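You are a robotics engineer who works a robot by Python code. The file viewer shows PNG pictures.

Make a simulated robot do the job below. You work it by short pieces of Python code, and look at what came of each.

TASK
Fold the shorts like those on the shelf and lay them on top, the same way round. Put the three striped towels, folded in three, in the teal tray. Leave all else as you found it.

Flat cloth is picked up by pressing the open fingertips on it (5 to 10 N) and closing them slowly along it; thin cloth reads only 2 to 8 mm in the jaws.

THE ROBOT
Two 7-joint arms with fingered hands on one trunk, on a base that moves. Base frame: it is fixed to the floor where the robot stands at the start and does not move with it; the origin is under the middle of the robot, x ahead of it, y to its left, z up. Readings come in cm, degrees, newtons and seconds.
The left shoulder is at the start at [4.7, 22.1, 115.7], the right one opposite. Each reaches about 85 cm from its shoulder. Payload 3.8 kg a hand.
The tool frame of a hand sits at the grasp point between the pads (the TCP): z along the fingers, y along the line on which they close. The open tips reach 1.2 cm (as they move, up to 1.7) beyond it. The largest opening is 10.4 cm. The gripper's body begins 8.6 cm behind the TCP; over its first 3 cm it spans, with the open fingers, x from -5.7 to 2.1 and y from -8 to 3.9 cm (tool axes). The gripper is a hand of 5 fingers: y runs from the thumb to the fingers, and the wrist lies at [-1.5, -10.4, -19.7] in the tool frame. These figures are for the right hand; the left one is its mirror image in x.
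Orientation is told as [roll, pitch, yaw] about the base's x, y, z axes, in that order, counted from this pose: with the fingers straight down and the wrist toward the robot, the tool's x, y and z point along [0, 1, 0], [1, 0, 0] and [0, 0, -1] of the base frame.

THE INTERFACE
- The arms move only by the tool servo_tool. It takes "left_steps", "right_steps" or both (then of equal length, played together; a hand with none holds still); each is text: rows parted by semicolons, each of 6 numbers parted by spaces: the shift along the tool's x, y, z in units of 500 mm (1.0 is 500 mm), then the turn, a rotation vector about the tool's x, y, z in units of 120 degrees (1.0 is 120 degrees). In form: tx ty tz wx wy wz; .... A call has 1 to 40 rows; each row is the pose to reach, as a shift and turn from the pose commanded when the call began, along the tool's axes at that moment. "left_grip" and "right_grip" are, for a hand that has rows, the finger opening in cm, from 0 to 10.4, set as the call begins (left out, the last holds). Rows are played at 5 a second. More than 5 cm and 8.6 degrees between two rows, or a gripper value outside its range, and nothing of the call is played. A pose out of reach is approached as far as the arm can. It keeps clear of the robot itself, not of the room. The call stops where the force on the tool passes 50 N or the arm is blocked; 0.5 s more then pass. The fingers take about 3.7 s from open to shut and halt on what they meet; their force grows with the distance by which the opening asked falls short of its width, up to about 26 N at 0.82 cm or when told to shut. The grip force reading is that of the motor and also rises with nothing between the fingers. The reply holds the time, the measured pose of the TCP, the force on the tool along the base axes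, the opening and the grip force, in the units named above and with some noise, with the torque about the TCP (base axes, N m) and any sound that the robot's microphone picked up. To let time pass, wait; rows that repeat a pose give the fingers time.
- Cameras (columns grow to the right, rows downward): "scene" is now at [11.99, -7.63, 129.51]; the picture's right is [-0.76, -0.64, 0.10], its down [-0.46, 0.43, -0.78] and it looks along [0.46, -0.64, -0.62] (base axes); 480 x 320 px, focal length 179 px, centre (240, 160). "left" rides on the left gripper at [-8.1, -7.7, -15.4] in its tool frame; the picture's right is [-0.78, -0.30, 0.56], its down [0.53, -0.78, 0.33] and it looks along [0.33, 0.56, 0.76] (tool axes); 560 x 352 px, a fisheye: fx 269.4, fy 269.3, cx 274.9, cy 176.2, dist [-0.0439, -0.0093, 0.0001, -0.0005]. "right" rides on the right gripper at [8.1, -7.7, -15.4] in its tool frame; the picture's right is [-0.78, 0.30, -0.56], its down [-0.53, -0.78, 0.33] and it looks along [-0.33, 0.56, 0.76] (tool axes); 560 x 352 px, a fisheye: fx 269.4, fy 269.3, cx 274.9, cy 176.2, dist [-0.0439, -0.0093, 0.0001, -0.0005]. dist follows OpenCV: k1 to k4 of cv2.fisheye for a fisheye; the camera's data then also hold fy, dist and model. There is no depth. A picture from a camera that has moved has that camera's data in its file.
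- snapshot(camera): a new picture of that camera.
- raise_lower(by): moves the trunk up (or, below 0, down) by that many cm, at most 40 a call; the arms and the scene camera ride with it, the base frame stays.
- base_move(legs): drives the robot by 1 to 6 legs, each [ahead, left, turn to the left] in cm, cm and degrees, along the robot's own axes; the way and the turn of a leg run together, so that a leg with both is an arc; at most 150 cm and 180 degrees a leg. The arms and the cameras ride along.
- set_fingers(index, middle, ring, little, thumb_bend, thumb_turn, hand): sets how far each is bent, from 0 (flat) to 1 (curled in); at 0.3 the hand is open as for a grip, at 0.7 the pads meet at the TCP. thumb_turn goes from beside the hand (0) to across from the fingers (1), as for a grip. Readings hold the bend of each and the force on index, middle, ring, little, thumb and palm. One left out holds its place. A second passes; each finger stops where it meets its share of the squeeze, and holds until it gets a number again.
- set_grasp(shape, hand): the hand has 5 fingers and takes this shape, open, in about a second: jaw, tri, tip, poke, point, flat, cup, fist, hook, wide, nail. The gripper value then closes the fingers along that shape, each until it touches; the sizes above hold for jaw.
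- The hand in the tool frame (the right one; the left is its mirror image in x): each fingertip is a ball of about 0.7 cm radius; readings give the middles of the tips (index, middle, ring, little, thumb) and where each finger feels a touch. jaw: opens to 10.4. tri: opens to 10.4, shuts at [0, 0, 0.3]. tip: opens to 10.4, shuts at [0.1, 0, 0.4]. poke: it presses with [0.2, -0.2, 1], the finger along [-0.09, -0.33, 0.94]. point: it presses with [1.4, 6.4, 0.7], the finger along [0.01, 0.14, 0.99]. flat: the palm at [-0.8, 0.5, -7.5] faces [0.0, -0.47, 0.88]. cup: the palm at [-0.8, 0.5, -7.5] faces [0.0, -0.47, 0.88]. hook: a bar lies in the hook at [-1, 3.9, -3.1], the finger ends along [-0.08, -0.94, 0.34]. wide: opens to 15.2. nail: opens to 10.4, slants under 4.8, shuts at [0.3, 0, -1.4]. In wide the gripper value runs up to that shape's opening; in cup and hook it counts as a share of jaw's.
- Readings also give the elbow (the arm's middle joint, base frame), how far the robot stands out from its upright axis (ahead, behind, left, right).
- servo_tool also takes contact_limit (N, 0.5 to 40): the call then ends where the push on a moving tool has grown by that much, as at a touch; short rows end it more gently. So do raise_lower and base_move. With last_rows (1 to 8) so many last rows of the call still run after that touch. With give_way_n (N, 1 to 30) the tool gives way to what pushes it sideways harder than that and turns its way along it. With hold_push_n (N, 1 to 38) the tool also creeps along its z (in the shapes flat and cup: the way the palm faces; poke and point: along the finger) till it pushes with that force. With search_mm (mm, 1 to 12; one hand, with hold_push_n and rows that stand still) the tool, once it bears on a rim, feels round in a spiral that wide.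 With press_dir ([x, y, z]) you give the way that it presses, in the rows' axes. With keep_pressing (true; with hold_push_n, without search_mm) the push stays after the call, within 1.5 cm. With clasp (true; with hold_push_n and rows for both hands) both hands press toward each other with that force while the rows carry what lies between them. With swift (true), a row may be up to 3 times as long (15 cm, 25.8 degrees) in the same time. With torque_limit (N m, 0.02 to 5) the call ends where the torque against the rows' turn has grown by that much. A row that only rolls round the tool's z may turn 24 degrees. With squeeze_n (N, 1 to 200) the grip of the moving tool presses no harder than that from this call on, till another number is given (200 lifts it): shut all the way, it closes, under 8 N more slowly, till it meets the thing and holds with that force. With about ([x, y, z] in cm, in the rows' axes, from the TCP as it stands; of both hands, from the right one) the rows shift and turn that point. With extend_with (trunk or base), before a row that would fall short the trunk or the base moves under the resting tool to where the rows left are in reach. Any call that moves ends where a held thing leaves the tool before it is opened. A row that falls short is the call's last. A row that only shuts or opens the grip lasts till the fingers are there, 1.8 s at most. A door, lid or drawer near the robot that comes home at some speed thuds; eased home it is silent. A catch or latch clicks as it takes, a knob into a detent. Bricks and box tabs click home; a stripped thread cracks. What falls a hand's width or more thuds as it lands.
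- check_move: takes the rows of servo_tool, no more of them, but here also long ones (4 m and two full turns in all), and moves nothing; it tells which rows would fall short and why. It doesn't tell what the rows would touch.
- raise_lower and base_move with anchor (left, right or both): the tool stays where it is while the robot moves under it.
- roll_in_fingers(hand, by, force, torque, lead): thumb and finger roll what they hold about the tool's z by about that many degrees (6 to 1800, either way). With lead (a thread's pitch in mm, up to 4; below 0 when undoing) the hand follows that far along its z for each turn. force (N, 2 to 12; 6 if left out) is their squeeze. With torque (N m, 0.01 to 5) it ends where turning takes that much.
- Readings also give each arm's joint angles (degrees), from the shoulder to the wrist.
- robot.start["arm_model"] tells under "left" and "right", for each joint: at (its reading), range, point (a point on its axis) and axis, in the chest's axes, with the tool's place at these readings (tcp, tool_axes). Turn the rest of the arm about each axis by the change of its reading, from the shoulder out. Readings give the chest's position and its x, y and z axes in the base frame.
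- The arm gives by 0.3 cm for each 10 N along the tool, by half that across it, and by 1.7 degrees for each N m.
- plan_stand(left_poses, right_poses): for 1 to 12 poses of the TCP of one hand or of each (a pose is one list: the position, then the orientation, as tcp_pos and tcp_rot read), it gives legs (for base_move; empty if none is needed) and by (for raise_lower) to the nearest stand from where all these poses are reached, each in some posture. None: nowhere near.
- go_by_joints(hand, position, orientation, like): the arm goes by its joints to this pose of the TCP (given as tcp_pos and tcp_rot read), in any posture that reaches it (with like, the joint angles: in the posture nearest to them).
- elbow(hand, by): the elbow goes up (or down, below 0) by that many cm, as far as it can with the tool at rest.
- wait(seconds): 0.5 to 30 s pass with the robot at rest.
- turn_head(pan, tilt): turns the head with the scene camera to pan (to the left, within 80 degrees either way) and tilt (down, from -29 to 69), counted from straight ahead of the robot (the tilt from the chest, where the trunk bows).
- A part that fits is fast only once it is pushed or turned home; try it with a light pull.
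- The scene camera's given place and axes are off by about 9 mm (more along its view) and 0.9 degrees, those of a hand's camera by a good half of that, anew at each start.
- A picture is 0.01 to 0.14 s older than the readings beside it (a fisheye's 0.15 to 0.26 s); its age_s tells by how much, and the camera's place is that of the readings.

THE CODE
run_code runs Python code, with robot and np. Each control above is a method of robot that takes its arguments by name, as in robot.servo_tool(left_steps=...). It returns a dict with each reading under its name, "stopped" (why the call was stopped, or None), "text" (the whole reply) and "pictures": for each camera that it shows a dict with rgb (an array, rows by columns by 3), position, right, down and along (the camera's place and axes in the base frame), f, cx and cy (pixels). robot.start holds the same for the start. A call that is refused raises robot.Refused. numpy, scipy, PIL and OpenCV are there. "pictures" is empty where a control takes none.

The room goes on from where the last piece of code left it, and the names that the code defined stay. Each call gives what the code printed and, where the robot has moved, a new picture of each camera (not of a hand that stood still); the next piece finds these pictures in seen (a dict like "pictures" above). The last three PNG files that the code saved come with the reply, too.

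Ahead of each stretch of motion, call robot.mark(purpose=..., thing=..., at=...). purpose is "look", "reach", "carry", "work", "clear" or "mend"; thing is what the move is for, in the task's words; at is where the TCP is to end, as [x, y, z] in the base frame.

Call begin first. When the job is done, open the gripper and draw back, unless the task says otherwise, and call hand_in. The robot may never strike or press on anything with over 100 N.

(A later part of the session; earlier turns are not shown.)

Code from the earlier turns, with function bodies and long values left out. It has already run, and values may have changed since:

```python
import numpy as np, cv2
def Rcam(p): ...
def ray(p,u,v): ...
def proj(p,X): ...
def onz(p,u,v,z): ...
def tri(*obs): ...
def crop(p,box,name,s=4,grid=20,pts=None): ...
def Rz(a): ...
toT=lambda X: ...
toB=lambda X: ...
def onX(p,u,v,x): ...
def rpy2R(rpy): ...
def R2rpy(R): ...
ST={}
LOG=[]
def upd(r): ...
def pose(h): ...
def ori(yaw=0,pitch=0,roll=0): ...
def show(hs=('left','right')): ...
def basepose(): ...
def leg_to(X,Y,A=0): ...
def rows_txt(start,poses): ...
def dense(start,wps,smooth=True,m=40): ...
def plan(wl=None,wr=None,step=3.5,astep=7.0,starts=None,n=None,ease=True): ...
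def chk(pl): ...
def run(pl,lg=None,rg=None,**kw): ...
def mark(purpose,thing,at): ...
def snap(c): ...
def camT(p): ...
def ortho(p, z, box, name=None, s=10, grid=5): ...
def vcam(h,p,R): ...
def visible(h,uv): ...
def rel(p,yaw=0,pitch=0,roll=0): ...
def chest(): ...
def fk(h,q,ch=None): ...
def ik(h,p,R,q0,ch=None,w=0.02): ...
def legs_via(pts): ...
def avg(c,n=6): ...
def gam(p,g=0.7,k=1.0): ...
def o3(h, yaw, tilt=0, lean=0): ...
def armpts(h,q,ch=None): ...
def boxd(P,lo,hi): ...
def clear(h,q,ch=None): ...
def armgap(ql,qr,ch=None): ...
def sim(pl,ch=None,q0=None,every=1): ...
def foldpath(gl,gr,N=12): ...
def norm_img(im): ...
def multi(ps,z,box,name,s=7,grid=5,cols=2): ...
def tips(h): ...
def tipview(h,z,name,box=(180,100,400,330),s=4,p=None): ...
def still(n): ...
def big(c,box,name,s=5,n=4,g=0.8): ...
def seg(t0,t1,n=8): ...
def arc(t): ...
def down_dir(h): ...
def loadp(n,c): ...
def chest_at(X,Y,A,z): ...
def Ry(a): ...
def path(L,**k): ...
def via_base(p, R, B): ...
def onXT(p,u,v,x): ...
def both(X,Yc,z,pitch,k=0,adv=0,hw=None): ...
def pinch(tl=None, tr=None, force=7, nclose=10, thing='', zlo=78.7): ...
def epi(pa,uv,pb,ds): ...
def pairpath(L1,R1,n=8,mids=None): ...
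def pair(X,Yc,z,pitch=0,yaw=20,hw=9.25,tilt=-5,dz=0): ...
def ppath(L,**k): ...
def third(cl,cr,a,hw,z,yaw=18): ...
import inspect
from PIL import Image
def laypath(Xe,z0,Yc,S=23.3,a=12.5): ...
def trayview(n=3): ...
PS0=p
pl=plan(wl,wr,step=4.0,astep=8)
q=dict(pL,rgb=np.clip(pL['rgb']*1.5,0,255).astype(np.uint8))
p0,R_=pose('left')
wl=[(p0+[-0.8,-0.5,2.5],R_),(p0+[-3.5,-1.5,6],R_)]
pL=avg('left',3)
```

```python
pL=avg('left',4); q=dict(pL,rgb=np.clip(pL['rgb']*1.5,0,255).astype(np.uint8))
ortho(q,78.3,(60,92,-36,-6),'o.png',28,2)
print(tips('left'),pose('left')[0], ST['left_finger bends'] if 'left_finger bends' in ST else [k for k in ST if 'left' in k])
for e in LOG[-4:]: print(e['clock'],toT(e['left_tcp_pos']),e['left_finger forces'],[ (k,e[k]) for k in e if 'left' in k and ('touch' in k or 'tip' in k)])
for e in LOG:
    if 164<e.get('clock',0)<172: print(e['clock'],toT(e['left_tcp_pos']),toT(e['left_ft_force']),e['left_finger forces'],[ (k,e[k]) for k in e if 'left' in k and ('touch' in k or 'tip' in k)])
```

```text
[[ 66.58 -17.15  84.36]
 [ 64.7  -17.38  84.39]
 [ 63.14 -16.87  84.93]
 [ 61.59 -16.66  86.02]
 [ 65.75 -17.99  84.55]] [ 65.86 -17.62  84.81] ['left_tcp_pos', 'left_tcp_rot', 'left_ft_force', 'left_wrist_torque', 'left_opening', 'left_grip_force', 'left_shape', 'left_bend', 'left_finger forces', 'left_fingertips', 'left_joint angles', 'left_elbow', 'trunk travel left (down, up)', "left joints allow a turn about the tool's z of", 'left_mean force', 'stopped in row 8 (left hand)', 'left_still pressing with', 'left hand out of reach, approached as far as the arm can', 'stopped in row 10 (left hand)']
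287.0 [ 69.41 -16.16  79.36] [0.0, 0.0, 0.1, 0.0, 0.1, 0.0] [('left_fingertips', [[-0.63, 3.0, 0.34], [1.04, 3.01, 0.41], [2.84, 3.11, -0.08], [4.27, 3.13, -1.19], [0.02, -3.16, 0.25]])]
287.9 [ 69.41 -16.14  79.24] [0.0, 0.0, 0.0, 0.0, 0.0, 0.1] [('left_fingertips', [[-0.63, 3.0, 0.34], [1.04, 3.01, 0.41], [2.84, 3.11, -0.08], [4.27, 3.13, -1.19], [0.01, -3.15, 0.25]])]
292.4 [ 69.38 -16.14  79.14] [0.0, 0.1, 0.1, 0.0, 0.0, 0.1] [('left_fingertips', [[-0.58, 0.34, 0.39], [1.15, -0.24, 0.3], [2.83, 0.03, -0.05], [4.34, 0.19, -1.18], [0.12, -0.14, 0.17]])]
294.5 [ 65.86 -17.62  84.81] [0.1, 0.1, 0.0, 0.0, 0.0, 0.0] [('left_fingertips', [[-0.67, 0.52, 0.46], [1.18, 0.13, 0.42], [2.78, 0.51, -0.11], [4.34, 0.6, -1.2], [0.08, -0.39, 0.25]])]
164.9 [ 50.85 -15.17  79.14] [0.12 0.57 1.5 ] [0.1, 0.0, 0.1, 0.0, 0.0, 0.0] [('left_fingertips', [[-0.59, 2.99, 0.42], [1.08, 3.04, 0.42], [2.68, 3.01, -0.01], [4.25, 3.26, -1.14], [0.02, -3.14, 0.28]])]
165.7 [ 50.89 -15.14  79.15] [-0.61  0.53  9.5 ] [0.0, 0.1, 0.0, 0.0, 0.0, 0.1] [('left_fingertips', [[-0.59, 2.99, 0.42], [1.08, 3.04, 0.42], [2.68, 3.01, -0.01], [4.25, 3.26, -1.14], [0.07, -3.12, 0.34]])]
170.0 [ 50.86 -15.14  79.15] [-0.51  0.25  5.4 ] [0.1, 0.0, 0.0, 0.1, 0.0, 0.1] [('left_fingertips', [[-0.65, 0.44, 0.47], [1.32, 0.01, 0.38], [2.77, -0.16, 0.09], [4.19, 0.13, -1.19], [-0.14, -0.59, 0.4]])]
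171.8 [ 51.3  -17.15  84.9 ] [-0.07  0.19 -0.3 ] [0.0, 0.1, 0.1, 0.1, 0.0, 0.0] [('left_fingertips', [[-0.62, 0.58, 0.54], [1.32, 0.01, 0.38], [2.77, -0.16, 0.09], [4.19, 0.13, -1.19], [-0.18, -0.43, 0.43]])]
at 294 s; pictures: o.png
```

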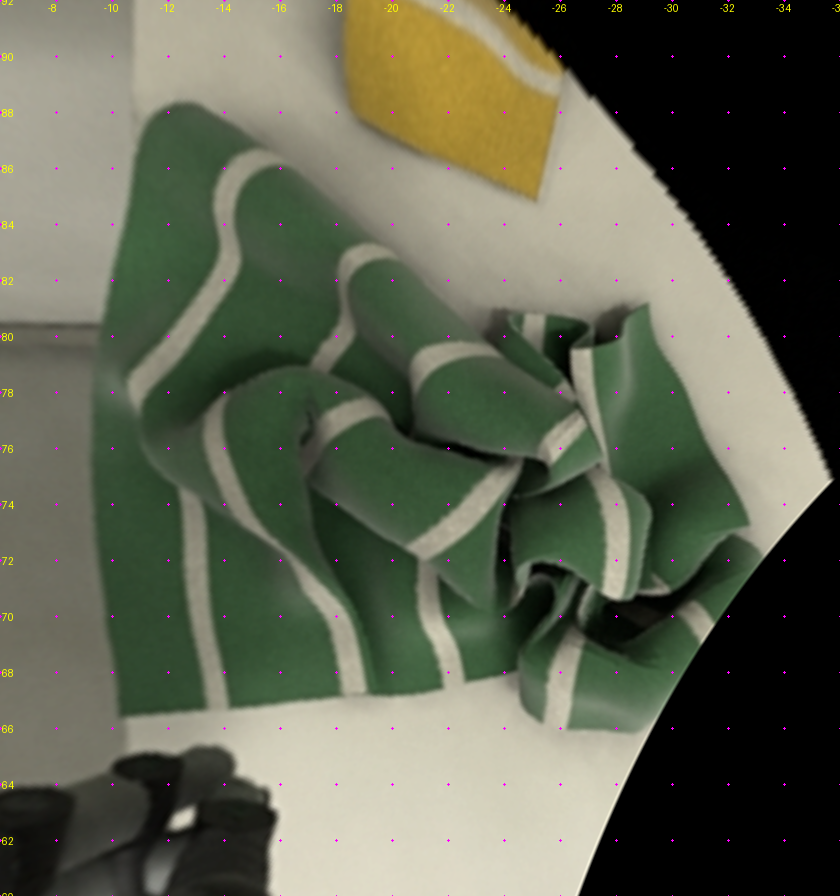

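```python
def tl_tool(e,h):
    R=rpy2R(e[h+'_tcp_rot']); return R.T@np.array(e[h+'_ft_force']),R.T@np.array(e[h+'_wrist_torque'])
prev=None
for i,e in enumerate(LOG):
    for h in ('left','right'):
        if h+'_tcp_pos' in e and h+'_wrist_torque' in e and e[h+'_tcp_pos'][2]<84 and e.get('clock',0)>0:
            F,T=tl_tool(e,h)
            print(e['clock'],h[0],np.round(toT(e[h+'_tcp_pos']),1),'op',e[h+'_opening'],'F',np.round(F,1),'T',np.round(T,3),'cop y %.1f x %.1f'%(100*T[0]/F[2],-100*T[1]/F[2]) if abs(F[2])>3 else '')
```

```text
45.2 l [ 55.  -44.6  83.4] op 5.42 F [ 0.2 -0.6  0. ] T [-0.08 -0.02  0.01] 
45.2 r [ 92.9 -55.2  83.3] op 5.46 F [ 0.1  0.2 -0.1] T [ 0.02 -0.01 -0.01] 
47.6 l [ 55.  -44.5  79.6] op 5.42 F [ 0.1 -0.2  0.2] T [-0.05 -0.02 -0.  ] 
47.6 r [ 92.7 -55.1  79.8] op 5.47 F [-0.3 -0.1 -1.3] T [ 0.   -0.02  0.01] 
48.8 l [ 55.  -44.6  79.1] op 5.42 F [ 0.5 -0.5 -9. ] T [ 0.17 -0.07  0.03] cop y -1.9 x -0.8
48.8 r [ 92.7 -55.1  79.8] op 5.61 F [-1.  -0.4 -7. ] T [ 0.19 -0.01 -0.  ] cop y -2.7 x -0.1
53.8 l [ 55.  -44.5  79.3] op 0.0 F [ 0.1  0.2 -7.6] T [-0.01 -0.04  0.07] cop y 0.1 x -0.5
53.8 r [ 92.8 -55.1  79.9] op 0.0 F [-1.1  1.3 -5.9] T [-0.03  0.04  0.01] cop y 0.6 x 0.7
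61.3 l [ 54.8 -93.5  81.4] op 0.0 F [ 1.2 -1.  -0.1] T [-0.05 -0.05  0.04] 
61.3 r [ 92.6 -82.8  81.9] op 0.0 F [0.5 0.  0. ] T [-0.02 -0.01 -0.  ] 
63.3 l [ 54.8 -93.5  81.4] op 4.45 F [ 0.5 -0.4  0.1] T [-0.06 -0.06  0.03] 
63.3 r [ 92.6 -82.9  81.8] op 4.56 F [-0.2 -0.1 -0. ] T [-0.    0.02 -0.01] 
68.3 l [ 73.3 -73.1  81.8] op 0.37 F [ 0.6 -0.2  0. ] T [-0.02 -0.07  0.04] 
68.3 r [ 72.4 -86.1  83.6] op 9.74 F [-0.  -0.1  0.1] T [-0.02  0.01 -0.02] 
70.6 l [ 73.3 -73.   79.6] op 0.36 F [ 0.7  1.1 -2. ] T [ 0.03 -0.04  0.04] 
70.6 r [ 72.5 -86.1  83.6] op 9.74 F [ 0.1 -0.2  0.1] T [-0.04 -0.02  0.01] 
71.8 l [ 73.3 -73.   79.6] op 0.41 F [ 0.5  1.6 -4.8] T [ 0.04 -0.06  0.03] cop y -0.8 x -1.3
71.8 r [ 72.4 -86.1  83.6] op 9.74 F [ 0.  -0.2  0.1] T [-0.04 -0.01  0.  ] 
74.9 l [ 73.4 -73.1  79.6] op 0.48 F [ 0.5  3.6 -6.3] T [ 0.05 -0.04  0.03] cop y -0.9 x -0.7
74.9 r [ 72.4 -86.1  81.2] op 9.74 F [ 0.3 -0.4 -1.1] T [-0.09 -0.06  0.03] 
80.0 l [ 73.4 -73.1  79.6] op 0.37 F [ 0.7  1.8 -5.1] T [ 0.04 -0.09  0.06] cop y -0.7 x -1.7
80.0 r [  72.4 -105.7   80.9] op 9.74 F [ 0.4 -0.2  0.1] T [-0.02 -0.04  0.02] 
91.1 l [ 73.2 -74.9  83.7] op 9.86 F [0.5 0.1 0.1] T [-0.   -0.07  0.04] 
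95.3 l [ 73.1 -74.9  83.7] op 9.86 F [-0.1  0.2  0.2] T [ 0.01  0.   -0.  ] 
95.3 r [ 73.2 -94.4  84. ] op 9.74 F [-0.1 -0.1 -0. ] T [-0.01  0.02 -0.02] 
104.1 l [ 73.2 -74.7  79.4] op 9.88 F [ 0.4 -0.  -0.6] T [ 0.04 -0.07  0.05] 
104.1 r [ 73.5 -93.   79.8] op 9.71 F [-0.1 -0.4 -1.4] T [-0.12  0.01 -0.02] 
105.5 l [ 73.3 -74.8  79.1] op 9.84 F [ 0.3  0.8 -8.3] T [ 0.19  0.01 -0.01] cop y -2.3 x 0.1
105.5 r [ 73.4 -93.1  79.7] op 9.32 F [ 0.6 -1.3 -6.7] T [-0.26 -0.08 -0.02] cop y 3.9 x -1.1
113.8 l [ 73.2 -74.9  79.3] op 0.36 F [-2.7  0.6 -8.5] T [ 0.1  -0.06  0.05] cop y -1.2 x -0.7
113.8 r [ 73.4 -92.9  80. ] op 1.09 F [ 3.2  0.2 -8.2] T [-0.04 -0.1  -0.14] cop y 0.5 x -1.2
162.2 l [ 51.2 -15.4  83.5] op 4.62 F [-0.1  0.3  0.1] T [ 0.03 -0.01 -0.  ] 
164.9 l [ 50.8 -15.2  79.1] op 4.62 F [ 0.   0.6 -1.5] T [0.12 0.03 0.  ] 
165.7 l [ 50.9 -15.1  79.2] op 4.57 F [ 0.7  0.6 -9.5] T [0.36 0.03 0.03] cop y -3.8 x 0.3
170.0 l [ 50.9 -15.1  79.2] op 0.0 F [ 0.6  0.3 -5.4] T [0.05 0.03 0.01] cop y -1.0 x 0.5
219.0 l [ 84.6 -40.5  80.8] op 0.0 F [-0.2  0.3 -0. ] T [ 0.01 -0.04  0.03] 
219.0 r [ 84.7 -58.7  81.2] op 0.0 F [ 0.6  0.2 -0.2] T [ 0.03 -0.04 -0.  ] 
221.2 l [ 84.5 -40.5  80.8] op 5.85 F [ 0.3  0.1 -0.2] T [ 0.02 -0.04  0.04] 
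221.2 r [ 84.7 -58.7  81.2] op 5.71 F [ 0.5 -0.1 -0.2] T [-0.01 -0.07  0.03] 
223.7 l [ 68.3 -43.4  83.4] op 5.85 F [0.4 0.1 0.1] T [ 0.01 -0.06  0.05] 
223.7 r [ 71.  -61.   83.6] op 5.71 F [ 0.2 -0.1 -0.2] T [ 0.01 -0.04  0.  ] 
226.4 l [ 68.5 -43.3  79.1] op 5.88 F [ 0.1  0.1 -1.1] T [ 0.01 -0.03  0.02] 
226.4 r [ 72.1 -60.3  79.6] op 5.95 F [ 0.2 -0.2 -1.9] T [ 0.02 -0.06  0.  ] 
227.5 l [ 68.5 -43.3  79. ] op 5.83 F [ 0.1  0.2 -6. ] T [ 0.15 -0.01  0.05] cop y -2.4 x -0.2
227.5 r [ 72.1 -60.2  79.5] op 5.73 F [ 0.7 -0.3 -6. ] T [-0.03 -0.09  0.03] cop y 0.5 x -1.4
232.6 l [ 68.5 -43.5  79. ] op 0.0 F [-1.5  0.8 -6.5] T [ 0.01 -0.04  0.02] cop y -0.2 x -0.6
232.6 r [ 72.1 -60.1  79.5] op 0.0 F [ 2.5 -0.8 -7.8] T [ 0.04 -0.04  0.01] cop y -0.5 x -0.6
284.3 l [ 68.3 -16.3  83.3] op 4.49 F [0.4 0.5 0.2] T [ 0.06 -0.07  0.05] 
287.0 l [ 69.4 -16.2  79.4] op 4.52 F [ 0.1  0.5 -2.3] T [0.12 0.03 0.01] 
287.9 l [ 69.4 -16.1  79.2] op 4.69 F [ 1.2  0.2 -5.4] T [ 0.22 -0.01  0.07] cop y -4.2 x -0.3
292.4 l [ 69.4 -16.1  79.1] op 0.0 F [ 1.8  0.6 -7.8] T [0.05 0.04 0.05] cop y -0.7 x 0.5
at 294 s; pictures: none, as the robot has not moved
```

```python
def cop(h,T0=None):
    F,T=tl_tool(ST,h); T=T-(T0 if T0 is not None else 0); return 100*T[0]/F[2],-100*T[1]/F[2],F[2]
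def press(tl=None,tr=None,force=7,thing='',zlo=78.7,purpose='reach'):
    W={}; T0={}
    for h,t in (('left',tl),('right',tr)):
        if t is None: W[h]=None; continue
        z0=pose(h)[0][2]; dz=0.3 if h=='right' else 0; T0[h]=tl_tool(ST,h)[1]
        W[h]=[([t[0][0],t[0][1],max(min(z0-0.5,81.0+dz),zlo+1.2)],t[1]),([t[0][0],t[0][1],zlo+dz],t[1])]
    hs=[h for h in W if W[h] is not None]
    mark(purpose,thing,W[hs[-1]][-1][0])
    run(plan(wl=W['left'],wr=W['right'],step=0.5,ease=False),contact_limit=4)
    upd(robot.servo_tool(**{h+'_steps':still(3) for h in hs},hold_push_n=force)); show(hs)
    for h in hs: print(h,'cop',np.round(cop(h,T0[h]),1),'raw',np.round(cop(h),1))
    return T0
def close(hs,force=7,n=10):
    upd(robot.servo_tool(**{h+'_steps':still(n) for h in hs},**{h+'_grip':0 for h in hs},hold_push_n=force)); show(hs)
Rg=o3('left',85,0,-0.8)
wl=[([67.3,-15.8,84],Rg),([68.5,-14.9,82.3],Rg)]; mark('mend','green striped towel',[68.5,-14.9,79.1])
run(plan(wl=wl,step=0.7),lg=4.2); show(['left'])
T0=press(tl=((68.6,-14.8),Rg),thing='green striped towel',purpose='mend')
pL=avg('left',3); tipview('left',78.4,'t.png',(200,130,420,330),5,pL)
```

```text
t 296.6 stopped None
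left [ 68.58 -14.9   82.35] [ 0.1  0.8 84.7] F [-0.19  0.25 -0.3 ] open 4.06 gf 0.1 ff [0.1, 0.0, 0.0, 0.1, 0.1, 0.0] elb [ 42.09  -4.86 112.61] q [51.4, 36.6, -76.1, 80.6, 32.5, -98.0, 131.1]
t 299.8 stopped None
left [ 68.6  -14.81  79.23] [-0.1  0.7 85.2] F [-1.05  0.91  6.4 ] open 4.32 gf 0.0 ff [0.1, 0.0, 0.0, 0.0, 0.0, 0.0] elb [ 42.01  -6.25 111.42] q [49.2, 33.6, -76.4, 74.5, 30.5, -94.1, 131.3]
left cop [-2.  -0.2 -6.4] raw [-2.5 -0.9 -6.4]
at 300 s; pictures: scene, left, t.png
```

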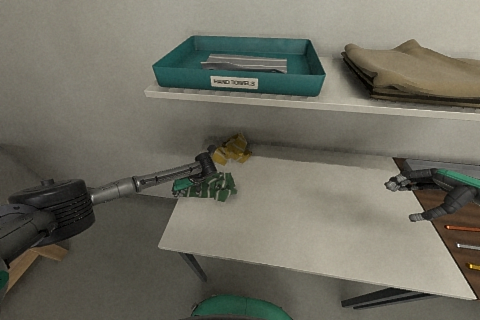

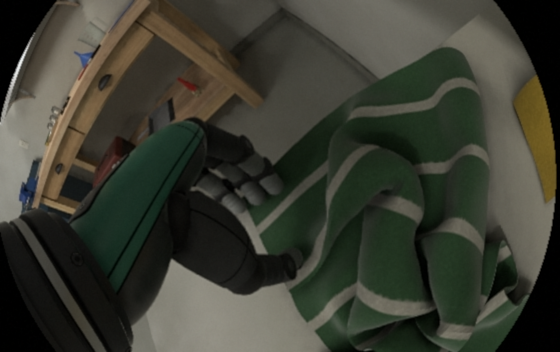

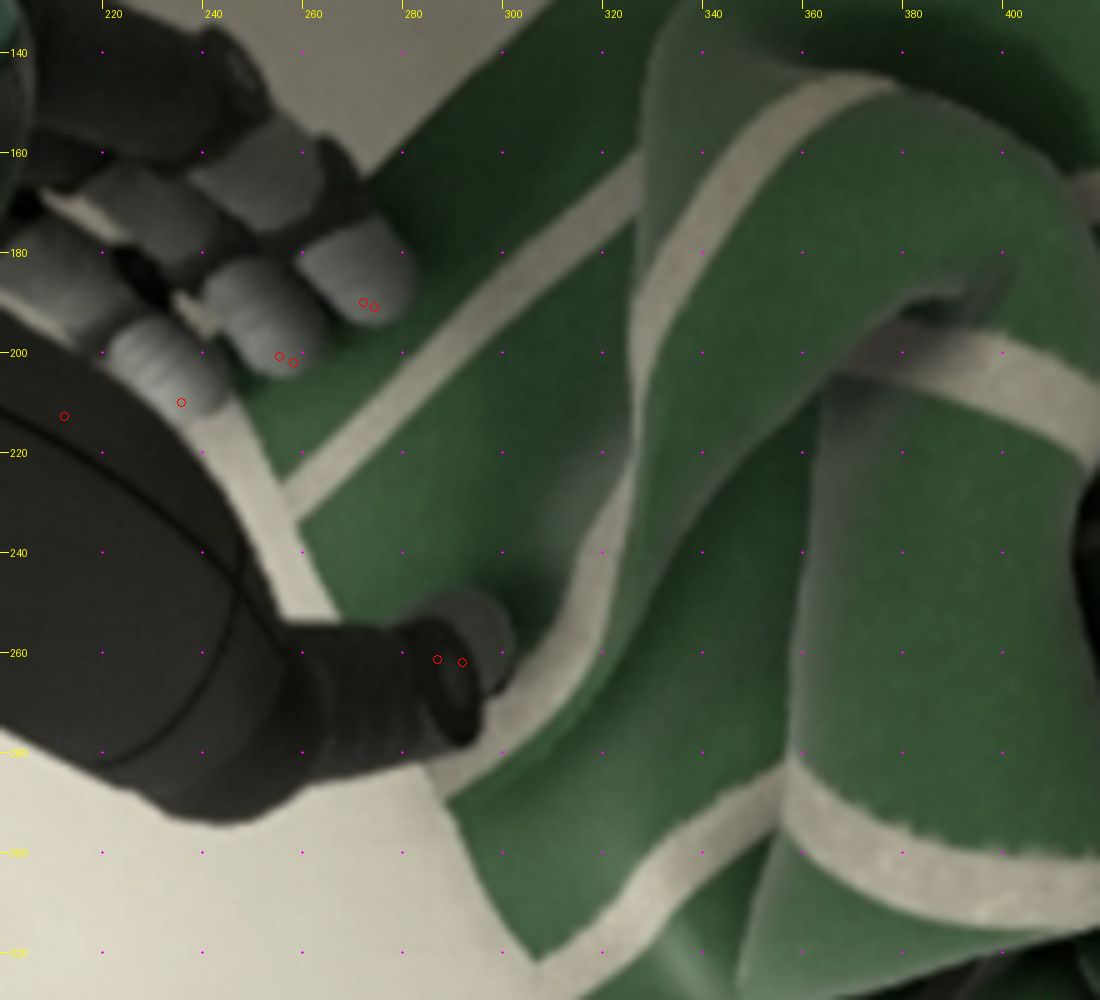

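```python
w=1.6/120
upd(robot.servo_tool(left_steps=f'0 0 0 {w/2} 0 0; 0 0 0 {w} 0 0; 0 0 0 {w} 0 0',hold_push_n=8)); show(['left']); c=cop('left',T0['left']); print(c)
if c[0]>-1.6:
    close(['left'],8,10)
    p0,R_=pose('left')
    wl=[(p0+[-0.8,-0.5,2.5],R_),(p0+[-3.5,-2.5,6],R_)]; mark('carry','green striped towel',wl[-1][0])
    run(plan(wl=wl,step=1.2)); show(['left'])
    pL=avg('left',3); Image.fromarray(np.clip(pL['rgb']*1.4,0,255).astype(np.uint8)).resize((1120,704),Image.LANCZOS).save('left_n.png')
    big('right',(60,70,240,200),'b.png',6)
```

```text
t 300.7 stopped None
left [ 68.62 -14.73  79.27] [ 0.   1.9 85.2] F [-0.93  1.79  8.7 ] open 4.11 gf 0.1 ff [0.1, 0.0, 0.0, 0.1, 0.0, 0.0] elb [ 41.92  -5.98 111.5 ] q [49.1, 34.2, -75.7, 74.8, 31.4, -93.3, 130.7]
(np.float64(1.7931393166661849), np.float64(0.1698153082415421), np.float64(-8.7518742958185))
t 304.9 stopped None
left [ 68.6  -14.89  79.27] [-0.3  2.6 85.1] F [ 0.29 -0.53  6.6 ] open 0.0 gf 26.4 ff [0.0, 0.0, 0.1, 0.1, 0.0, 0.1] elb [ 41.76  -5.82 111.5 ] q [48.8, 34.6, -75.4, 75.5, 31.5, -92.9, 130.8]
t 306.8 stopped None
left [ 65.04 -17.32  84.9 ] [-0.2  2.4 85.1] F [ 0.03  0.54 -0.2 ] open 0.0 gf 25.9 ff [0.0, 0.0, 0.0, 0.0, 0.1, 0.0] elb [ 40.61  -3.36 112.39] q [48.4, 40.0, -72.7, 93.1, 33.0, -105.0, 135.3]
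at 307 s; pictures: scene, left, left_n.png, b.png
```

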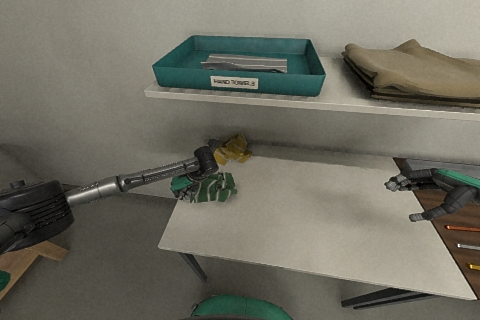

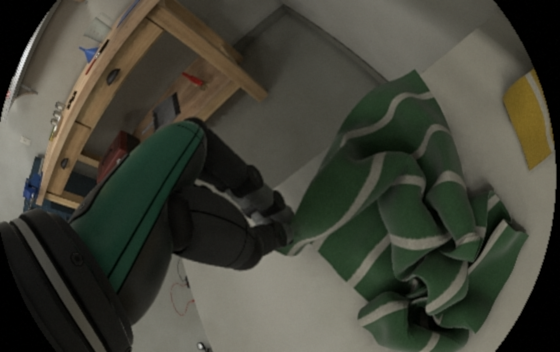

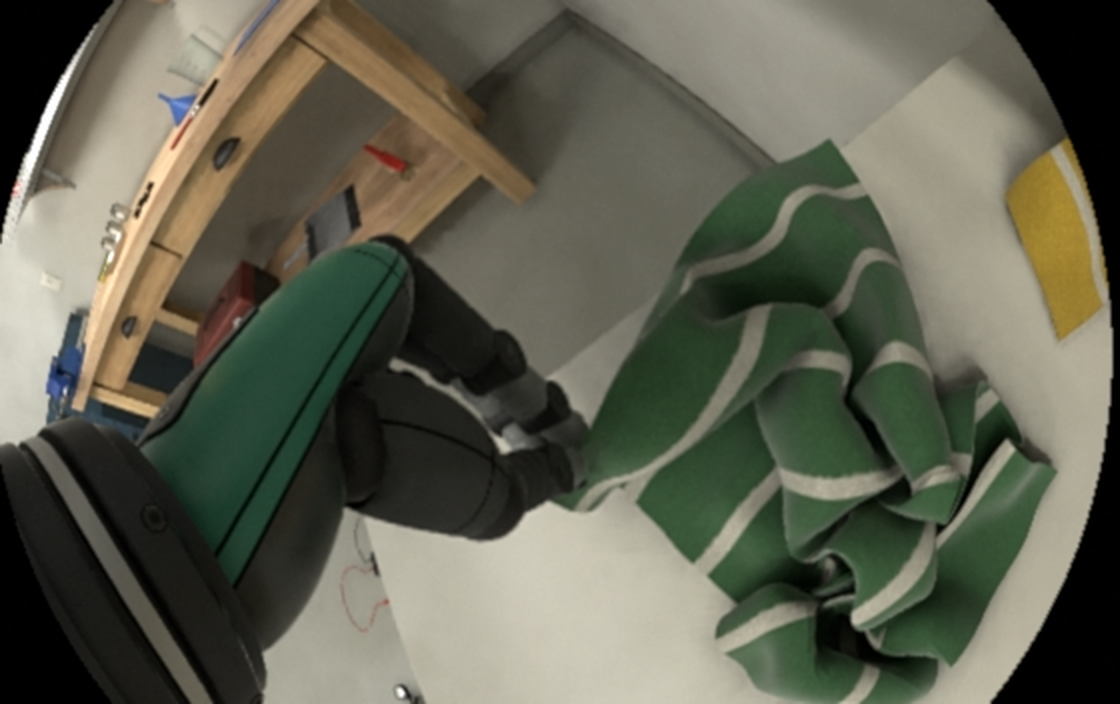

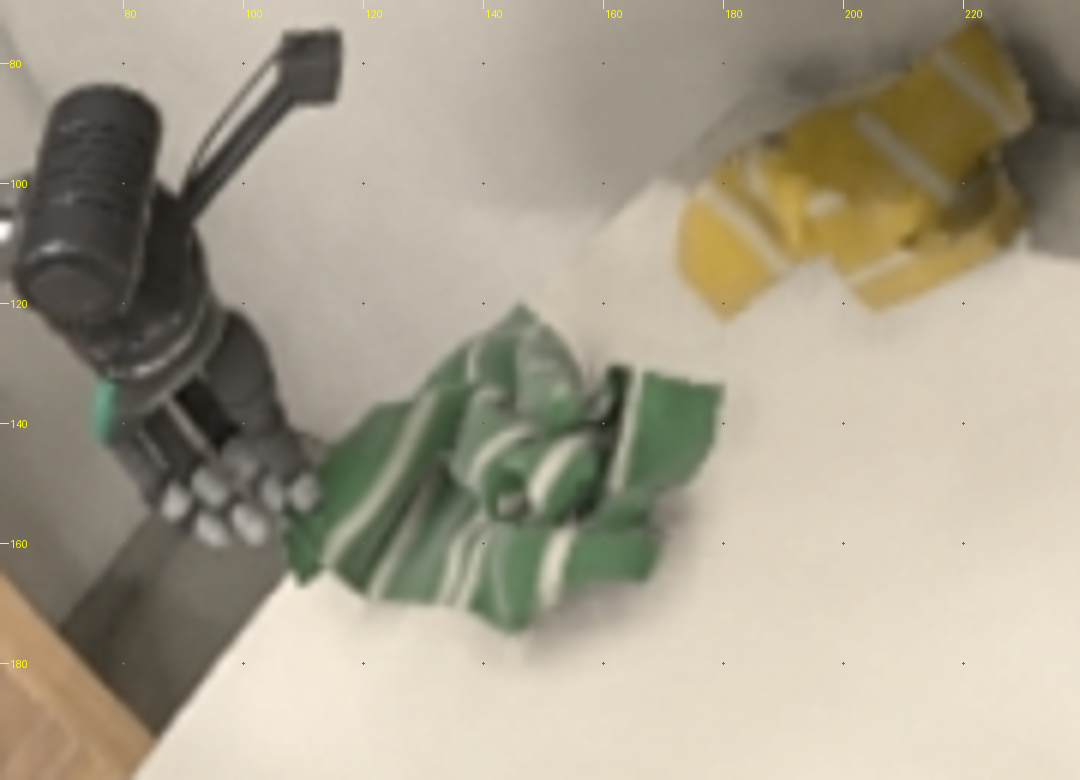

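```python
wl=[([58,-24,93],o3('left',58,0,0)),([59,-37,106],Ry(-6)@o3('left',10,0,0)),([59.5,-45,118],Ry(-18)@o3('left',-22,0,0)),([58,-46,126],Ry(-28)@o3('left',-35,0,0))]
pl=plan(wl=wl,step=3.0,astep=7); r=chk(pl); sim(pl,every=4)
if 'short' not in r['text']:
    mark('carry','green striped towel',wl[-1][0]); run(pl); upd(robot.wait(seconds=2)); show()
    ps={c:avg(c,3) for c in ('scene','left','right')}
    crop(dict(ps['scene'],rgb=np.clip(ps['scene']['rgb']*1.4,0,255).astype(np.uint8)),(190,70,370,290),'a.png',5,20)
    for c in ('left','right'): Image.fromarray(np.clip(ps[c]['rgb']*1.4,0,255).astype(np.uint8)).resize((1120,704),Image.LANCZOS).save(c+'_n.png')
```

```text
every row is in reach
left fingertips at the last pose, as now bent (base frame): [[39.7, -62.9, 125.5], [41.0, -62.0, 126.0], [42.1, -60.7, 126.6], [42.7, -59.8, 128.2], [39.7, -61.6, 125.3]]
0  | l [ 64 -18  86] e0.0 q[  49   41  -73   97   32 -106  135] el[ 40  -3 113] c[ 8.3 12.9 29.3] gap 32.2
4  | l [ 58 -24  93] e0.0 q[  53   46  -79  124   29 -114  126] el[ 40  -1 115] c[ 9.6 20.4 40. ] gap 32.2
8  | l [ 59 -32 101] e0.0 q[  63   41  -81  132   28 -112  108] el[ 44  -3 117] c[10.7 27.7 40.4] gap 26.4
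12  | l [ 59 -39 109] e0.0 q[  73   35  -78  135   33 -105   88] el[ 47  -6 121] c[ 7.3 35.5 39.6] gap 23.2
16  | l [ 59 -45 119] e0.0 q[ 85  29 -72 133  40 -96  67] el[ 49  -8 126] c[ 6.  42.  39.6] gap 17.9
19  | l [ 58 -46 126] e0.0 q[ 92  29 -66 135  46 -94  56] el[ 49  -8 130] c[10.7 45.5 41.4] gap 16.7
t 313.5 stopped None
left [ 58.07 -46.05 125.97] [ 16.8 -22.4 -38.4] F [ 0.13 -0.06 -0.1 ] open 0.0 gf 25.9 ff [0.1, 0.0, 0.0, 0.1, 0.1, 0.1] elb [ 49.33  -8.41 129.8 ] q [92.3, 28.7, -66.3, 134.5, 46.3, -94.0, 55.7]
right [ 57.98 -74.07 104.16] [44.8  0.1  9.9] F [ 0.04 -0.41  0.5 ] open 6.7 gf 0.1 ff [0.0, 0.0, 0.0, 0.0, 0.1, 0.1] elb [ 19.1  -85.24 108.09] q [-14.5, 43.3, 29.8, 111.1, 94.9, -77.6, 3.2]
at 315 s; pictures: scene, left, a.png, left_n.png, right_n.png
```

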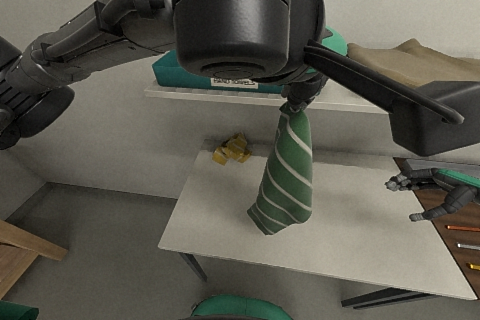

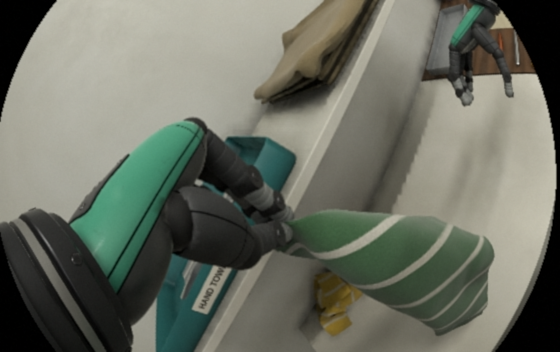

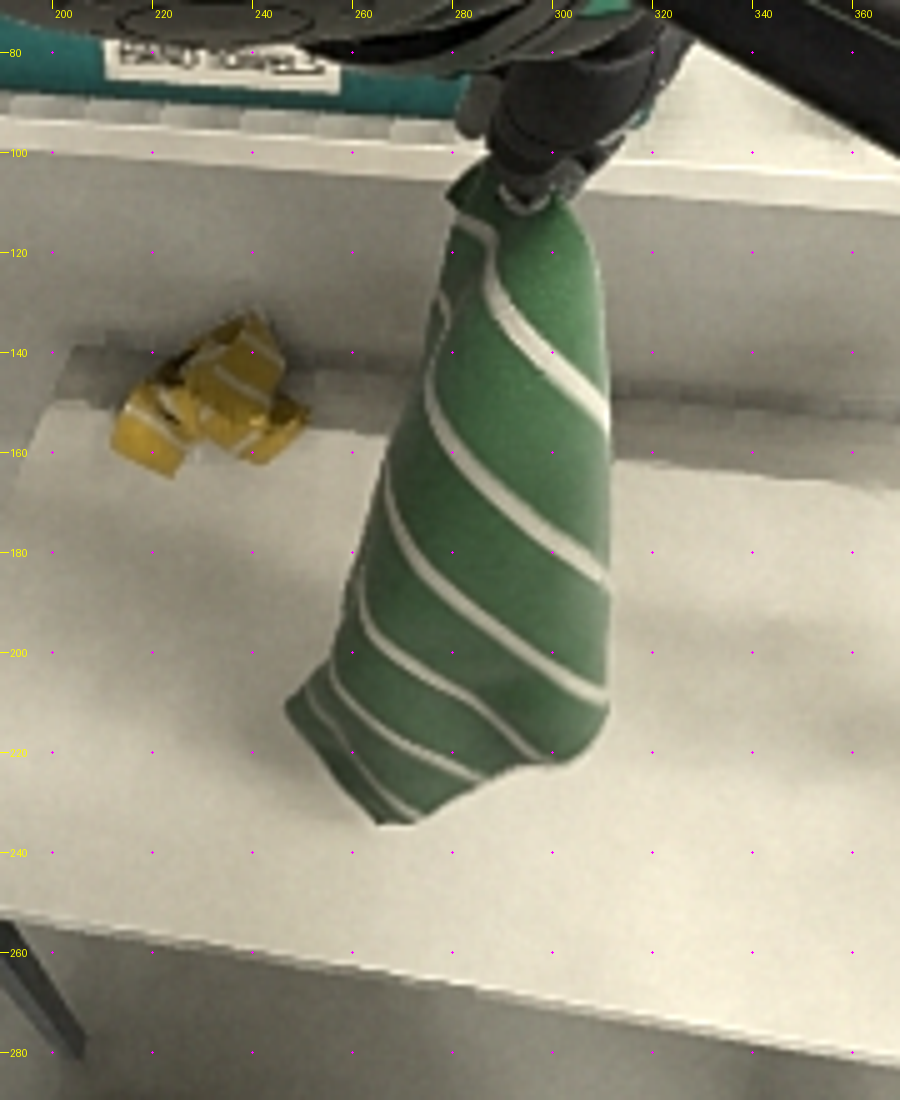

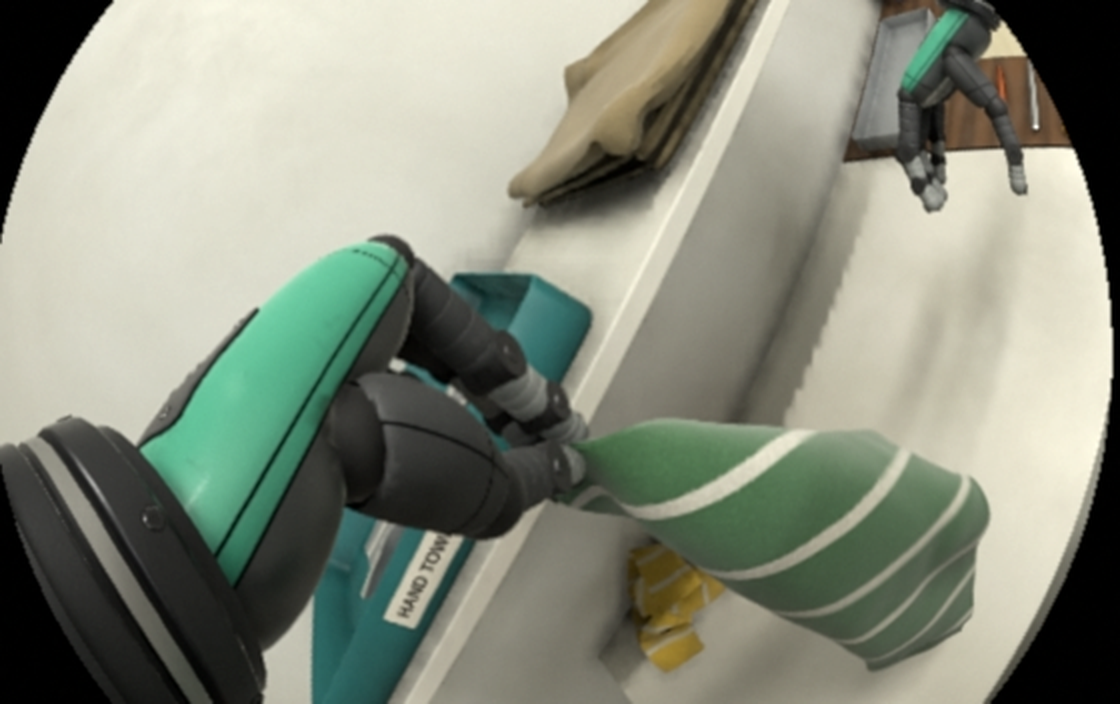

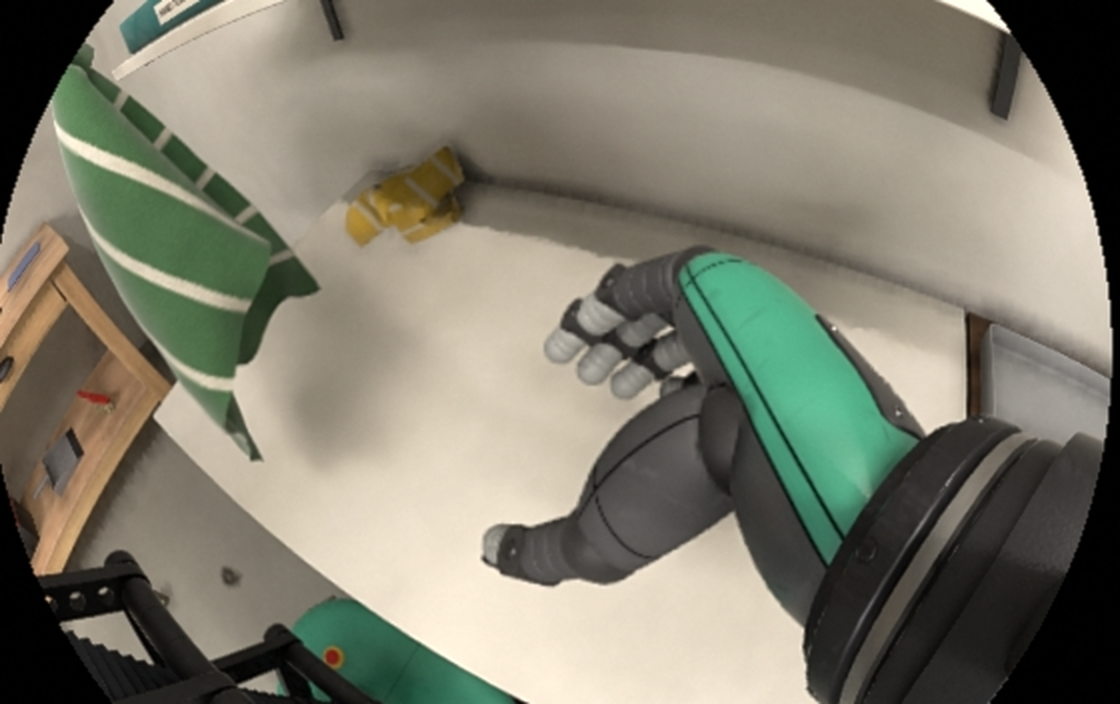

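```python
RL0=pose('left')[1]
RLt=lambda d: Rz(np.radians(d))@RL0
Rr=o3('right',42,-45)
wl=[([54,-44,124.5],RLt(-40)),([50.5,-42.5,123],RLt(-80)),([48.5,-42,122.5],RLt(-112))]
wr=[([58.3,-70,107],o3('right',20,-45)),([58.5,-65,110],o3('right',31,-45)),([58,-59,113],Rr)]
pl=plan(wl,wr,step=2.5,astep=6); r=chk(pl); sim(pl,every=3)
```

```text
every row is in reach
left fingertips at the last pose, as now bent (base frame): [[31.9, -55.1, 122.0], [32.2, -56.6, 122.5], [33.0, -58.1, 123.1], [33.6, -58.9, 124.7], [33.0, -55.5, 121.9]]
right fingertips at the last pose, as now bent (base frame): [[39.1, -72.4, 113.1], [39.6, -73.5, 112.0], [40.3, -74.7, 111.1], [41.1, -76.6, 110.9], [31.7, -76.1, 112.8]]
0  | l [ 58 -46 126] e0.0 q[ 91  31 -65 136  47 -91  53] el[ 49  -7 129] c[10.7 45.1 41.6] | r [ 58 -74 104] e0.0 q[-14  44  29 111  95 -78   3] el[ 19 -85 108] c[ 9.1 27.6 39.7] gap 17.2
3  | l [ 56 -45 125] e0.0 q[ 84  43 -59 140  58 -73  36] el[ 46  -2 127] c[11.8 43.4 43.3] | r [ 58 -72 106] e0.0 q[-11  46  26 111  97 -79   3] el[ 21 -86 109] c[ 7.8 28.8 39.1] gap 20.7
6  | l [ 54 -44 125] e0.0 q[ 78  51 -54 140  76 -57  12] el[ 42   1 125] c[13.  42.6 45. ] | r [ 58 -70 107] e0.0 q[ -6  48  22 111  99 -81   4] el[ 22 -86 109] c[ 6.5 30.  38.4] gap 25.4
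9  | l [ 53 -43 124] e0.0 q[ 70  53 -49 135  98 -54 -18] el[ 41   2 123] c[14.1 41.  46.5] | r [ 58 -68 108] e0.0 q[ -1  49  17 111 101 -82   4] el[ 24 -87 110] c[ 5.2 30.5 37.8] gap 25.6
12  | l [ 51 -43 123] e0.0 q[ 65  49 -45 128 116 -63 -42] el[ 42   1 121] c[15.2 38.5 44.7] | r [ 58 -66 110] e0.0 q[  5  50  11 111 102 -84   5] el[ 26 -87 110] c[ 4.1 30.7 37.1] gap 23.6
15  | l [ 50 -42 123] e0.0 q[ 64  42 -44 119 126 -75 -58] el[ 44  -2 120] c[14.2 36.4 40.1] | r [ 58 -63 111] e0.0 q[ 13  50   4 111 103 -86   6] el[ 29 -87 110] c[ 3.1 30.6 36.6] gap 20.8
18  | l [ 49 -42 123] e0.0 q[ 66  34 -46 111 132 -89 -69] el[ 46  -5 119] c[11.5 35.4 36.1] | r [ 58 -60 113] e0.0 q[ 22  47  -3 111 103 -88   8] el[ 32 -85 110] c[ 2.6 29.4 36.3] gap 17.6
19  | l [ 48 -42 122] e0.0 q[ 66  33 -47 109 133 -91 -70] el[ 47  -6 119] c[11.1 35.3 35.6] | r [ 58 -59 113] e0.0 q[ 23  47  -5 111 103 -89   8] el[ 32 -85 111] c[ 2.5 29.3 36.2] gap 17.1
at 315 s; pictures: scene
```

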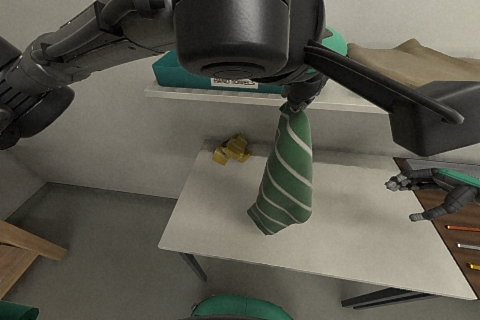

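```python
wr=[([57.5,-70,107],o3('right',20,-45)),([56.7,-65,110],o3('right',31,-45)),([56,-59,112.5],Rr)]
pl=plan(wl,wr,step=2.5,astep=6); r=chk(pl)
def hangview(box=(190,70,370,290)):
    ps={c:avg(c,3) for c in ('scene','left','right')}
    crop(dict(ps['scene'],rgb=np.clip(ps['scene']['rgb']*1.4,0,255).astype(np.uint8)),box,'a.png',5,20)
    for c in ('left','right'): Image.fromarray(np.clip(ps[c]['rgb']*1.4,0,255).astype(np.uint8)).resize((1120,704),Image.LANCZOS).save(c+'_n.png')
    return ps
if 'short' not in r['text']:
    mark('reach','green striped towel',wr[-1][0]); run(pl); upd(robot.wait(seconds=2)); show()
    ps=hangview((190,100,370,320))
```

```text
every row is in reach
left fingertips at the last pose, as now bent (base frame): [[31.9, -55.1, 122.0], [32.2, -56.6, 122.5], [33.0, -58.1, 123.1], [33.6, -58.9, 124.7], [33.0, -55.5, 121.9]]
right fingertips at the last pose, as now bent (base frame): [[37.2, -71.7, 112.6], [37.7, -72.9, 111.5], [38.4, -74.1, 110.6], [39.3, -75.9, 110.4], [29.8, -75.4, 112.3]]
t 321.5 stopped None
left [ 48.53 -41.95 122.51] [  16.6  -22.3 -150.5] F [ 0.28  0.41 -0.9 ] open 0.0 gf 26.1 ff [0.0, 0.0, 0.1, 0.0, 0.0, 0.0] elb [ 46.48  -5.37 120.1 ] q [68.3, 34.4, -49.2, 109.1, 134.5, -89.7, -71.6]
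right [ 56.01 -59.06 112.51] [45.   0.2 42. ] F [-0.15 -0.48  0.4 ] open 6.7 gf 0.1 ff [0.0, 0.1, 0.0, 0.0, 0.0, 0.1] elb [ 30.29 -86.12 110.69] q [17.4, 49.0, -1.7, 115.1, 104.7, -87.1, 8.5]
at 324 s; pictures: scene, right, left, a.png, left_n.png, right_n.png
```

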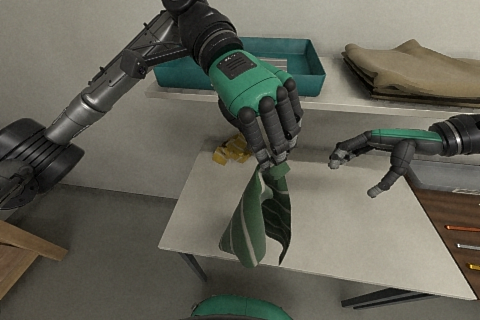

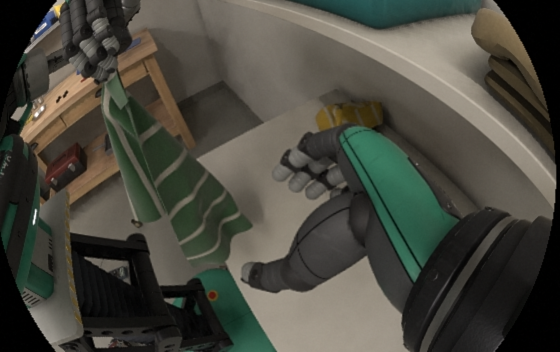

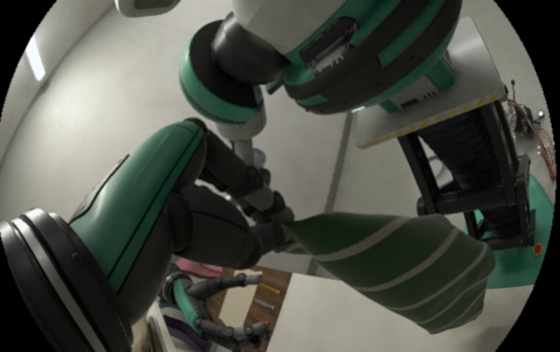

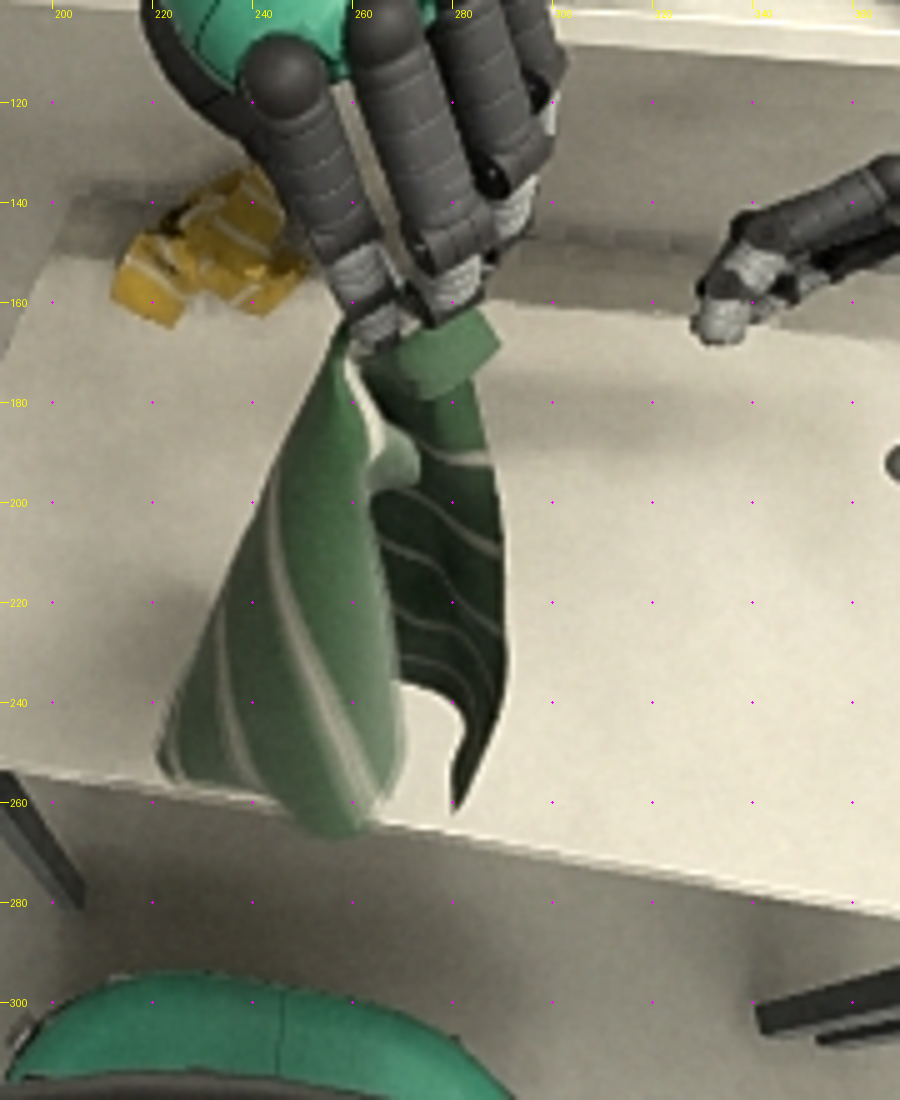

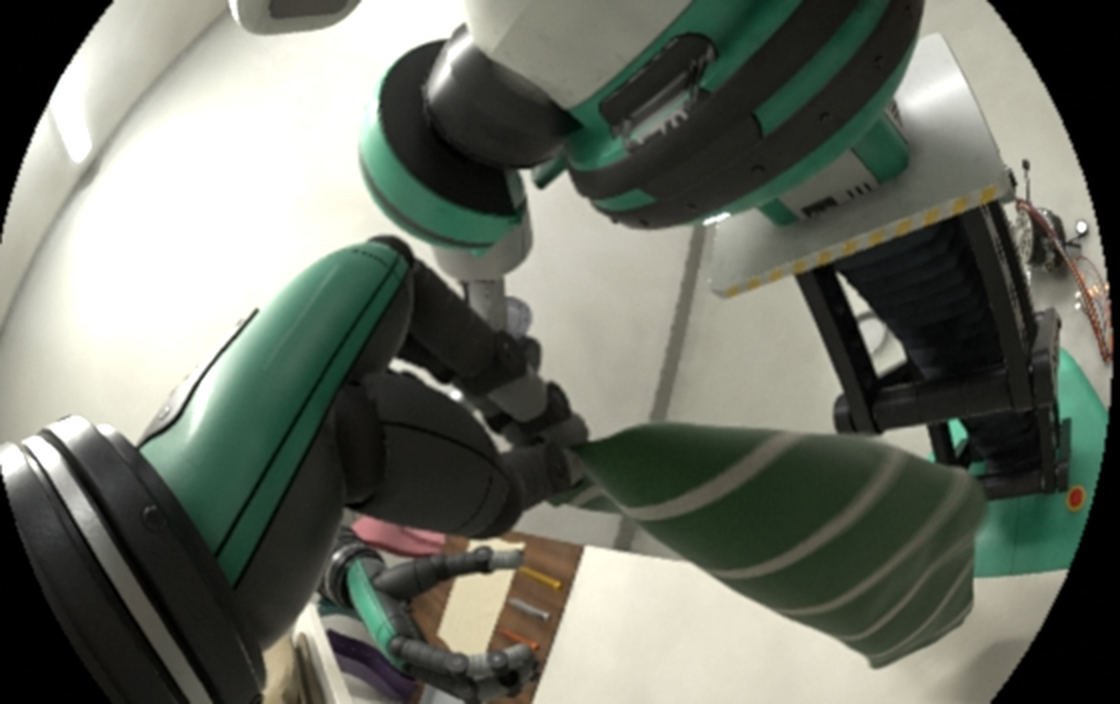

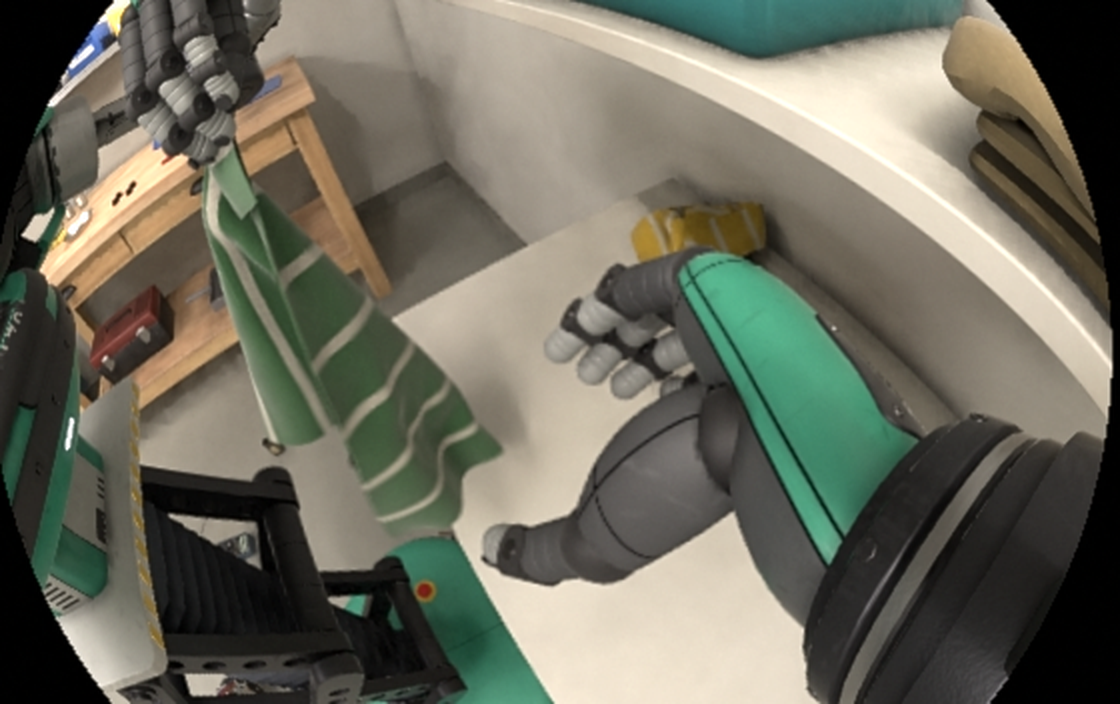

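```python
pr=big('right',(90,60,260,280),'br.png',5,n=8,g=0.7); psn=big('scene',(215,150,300,275),'a.png',9,n=8,g=0.6)
print(psn['position'],pr['position'])
```

```text
[ 30.7  -40.83 140.91] [ 53.77 -68.04 129.24]
at 324 s; pictures: br.png, a.png
```

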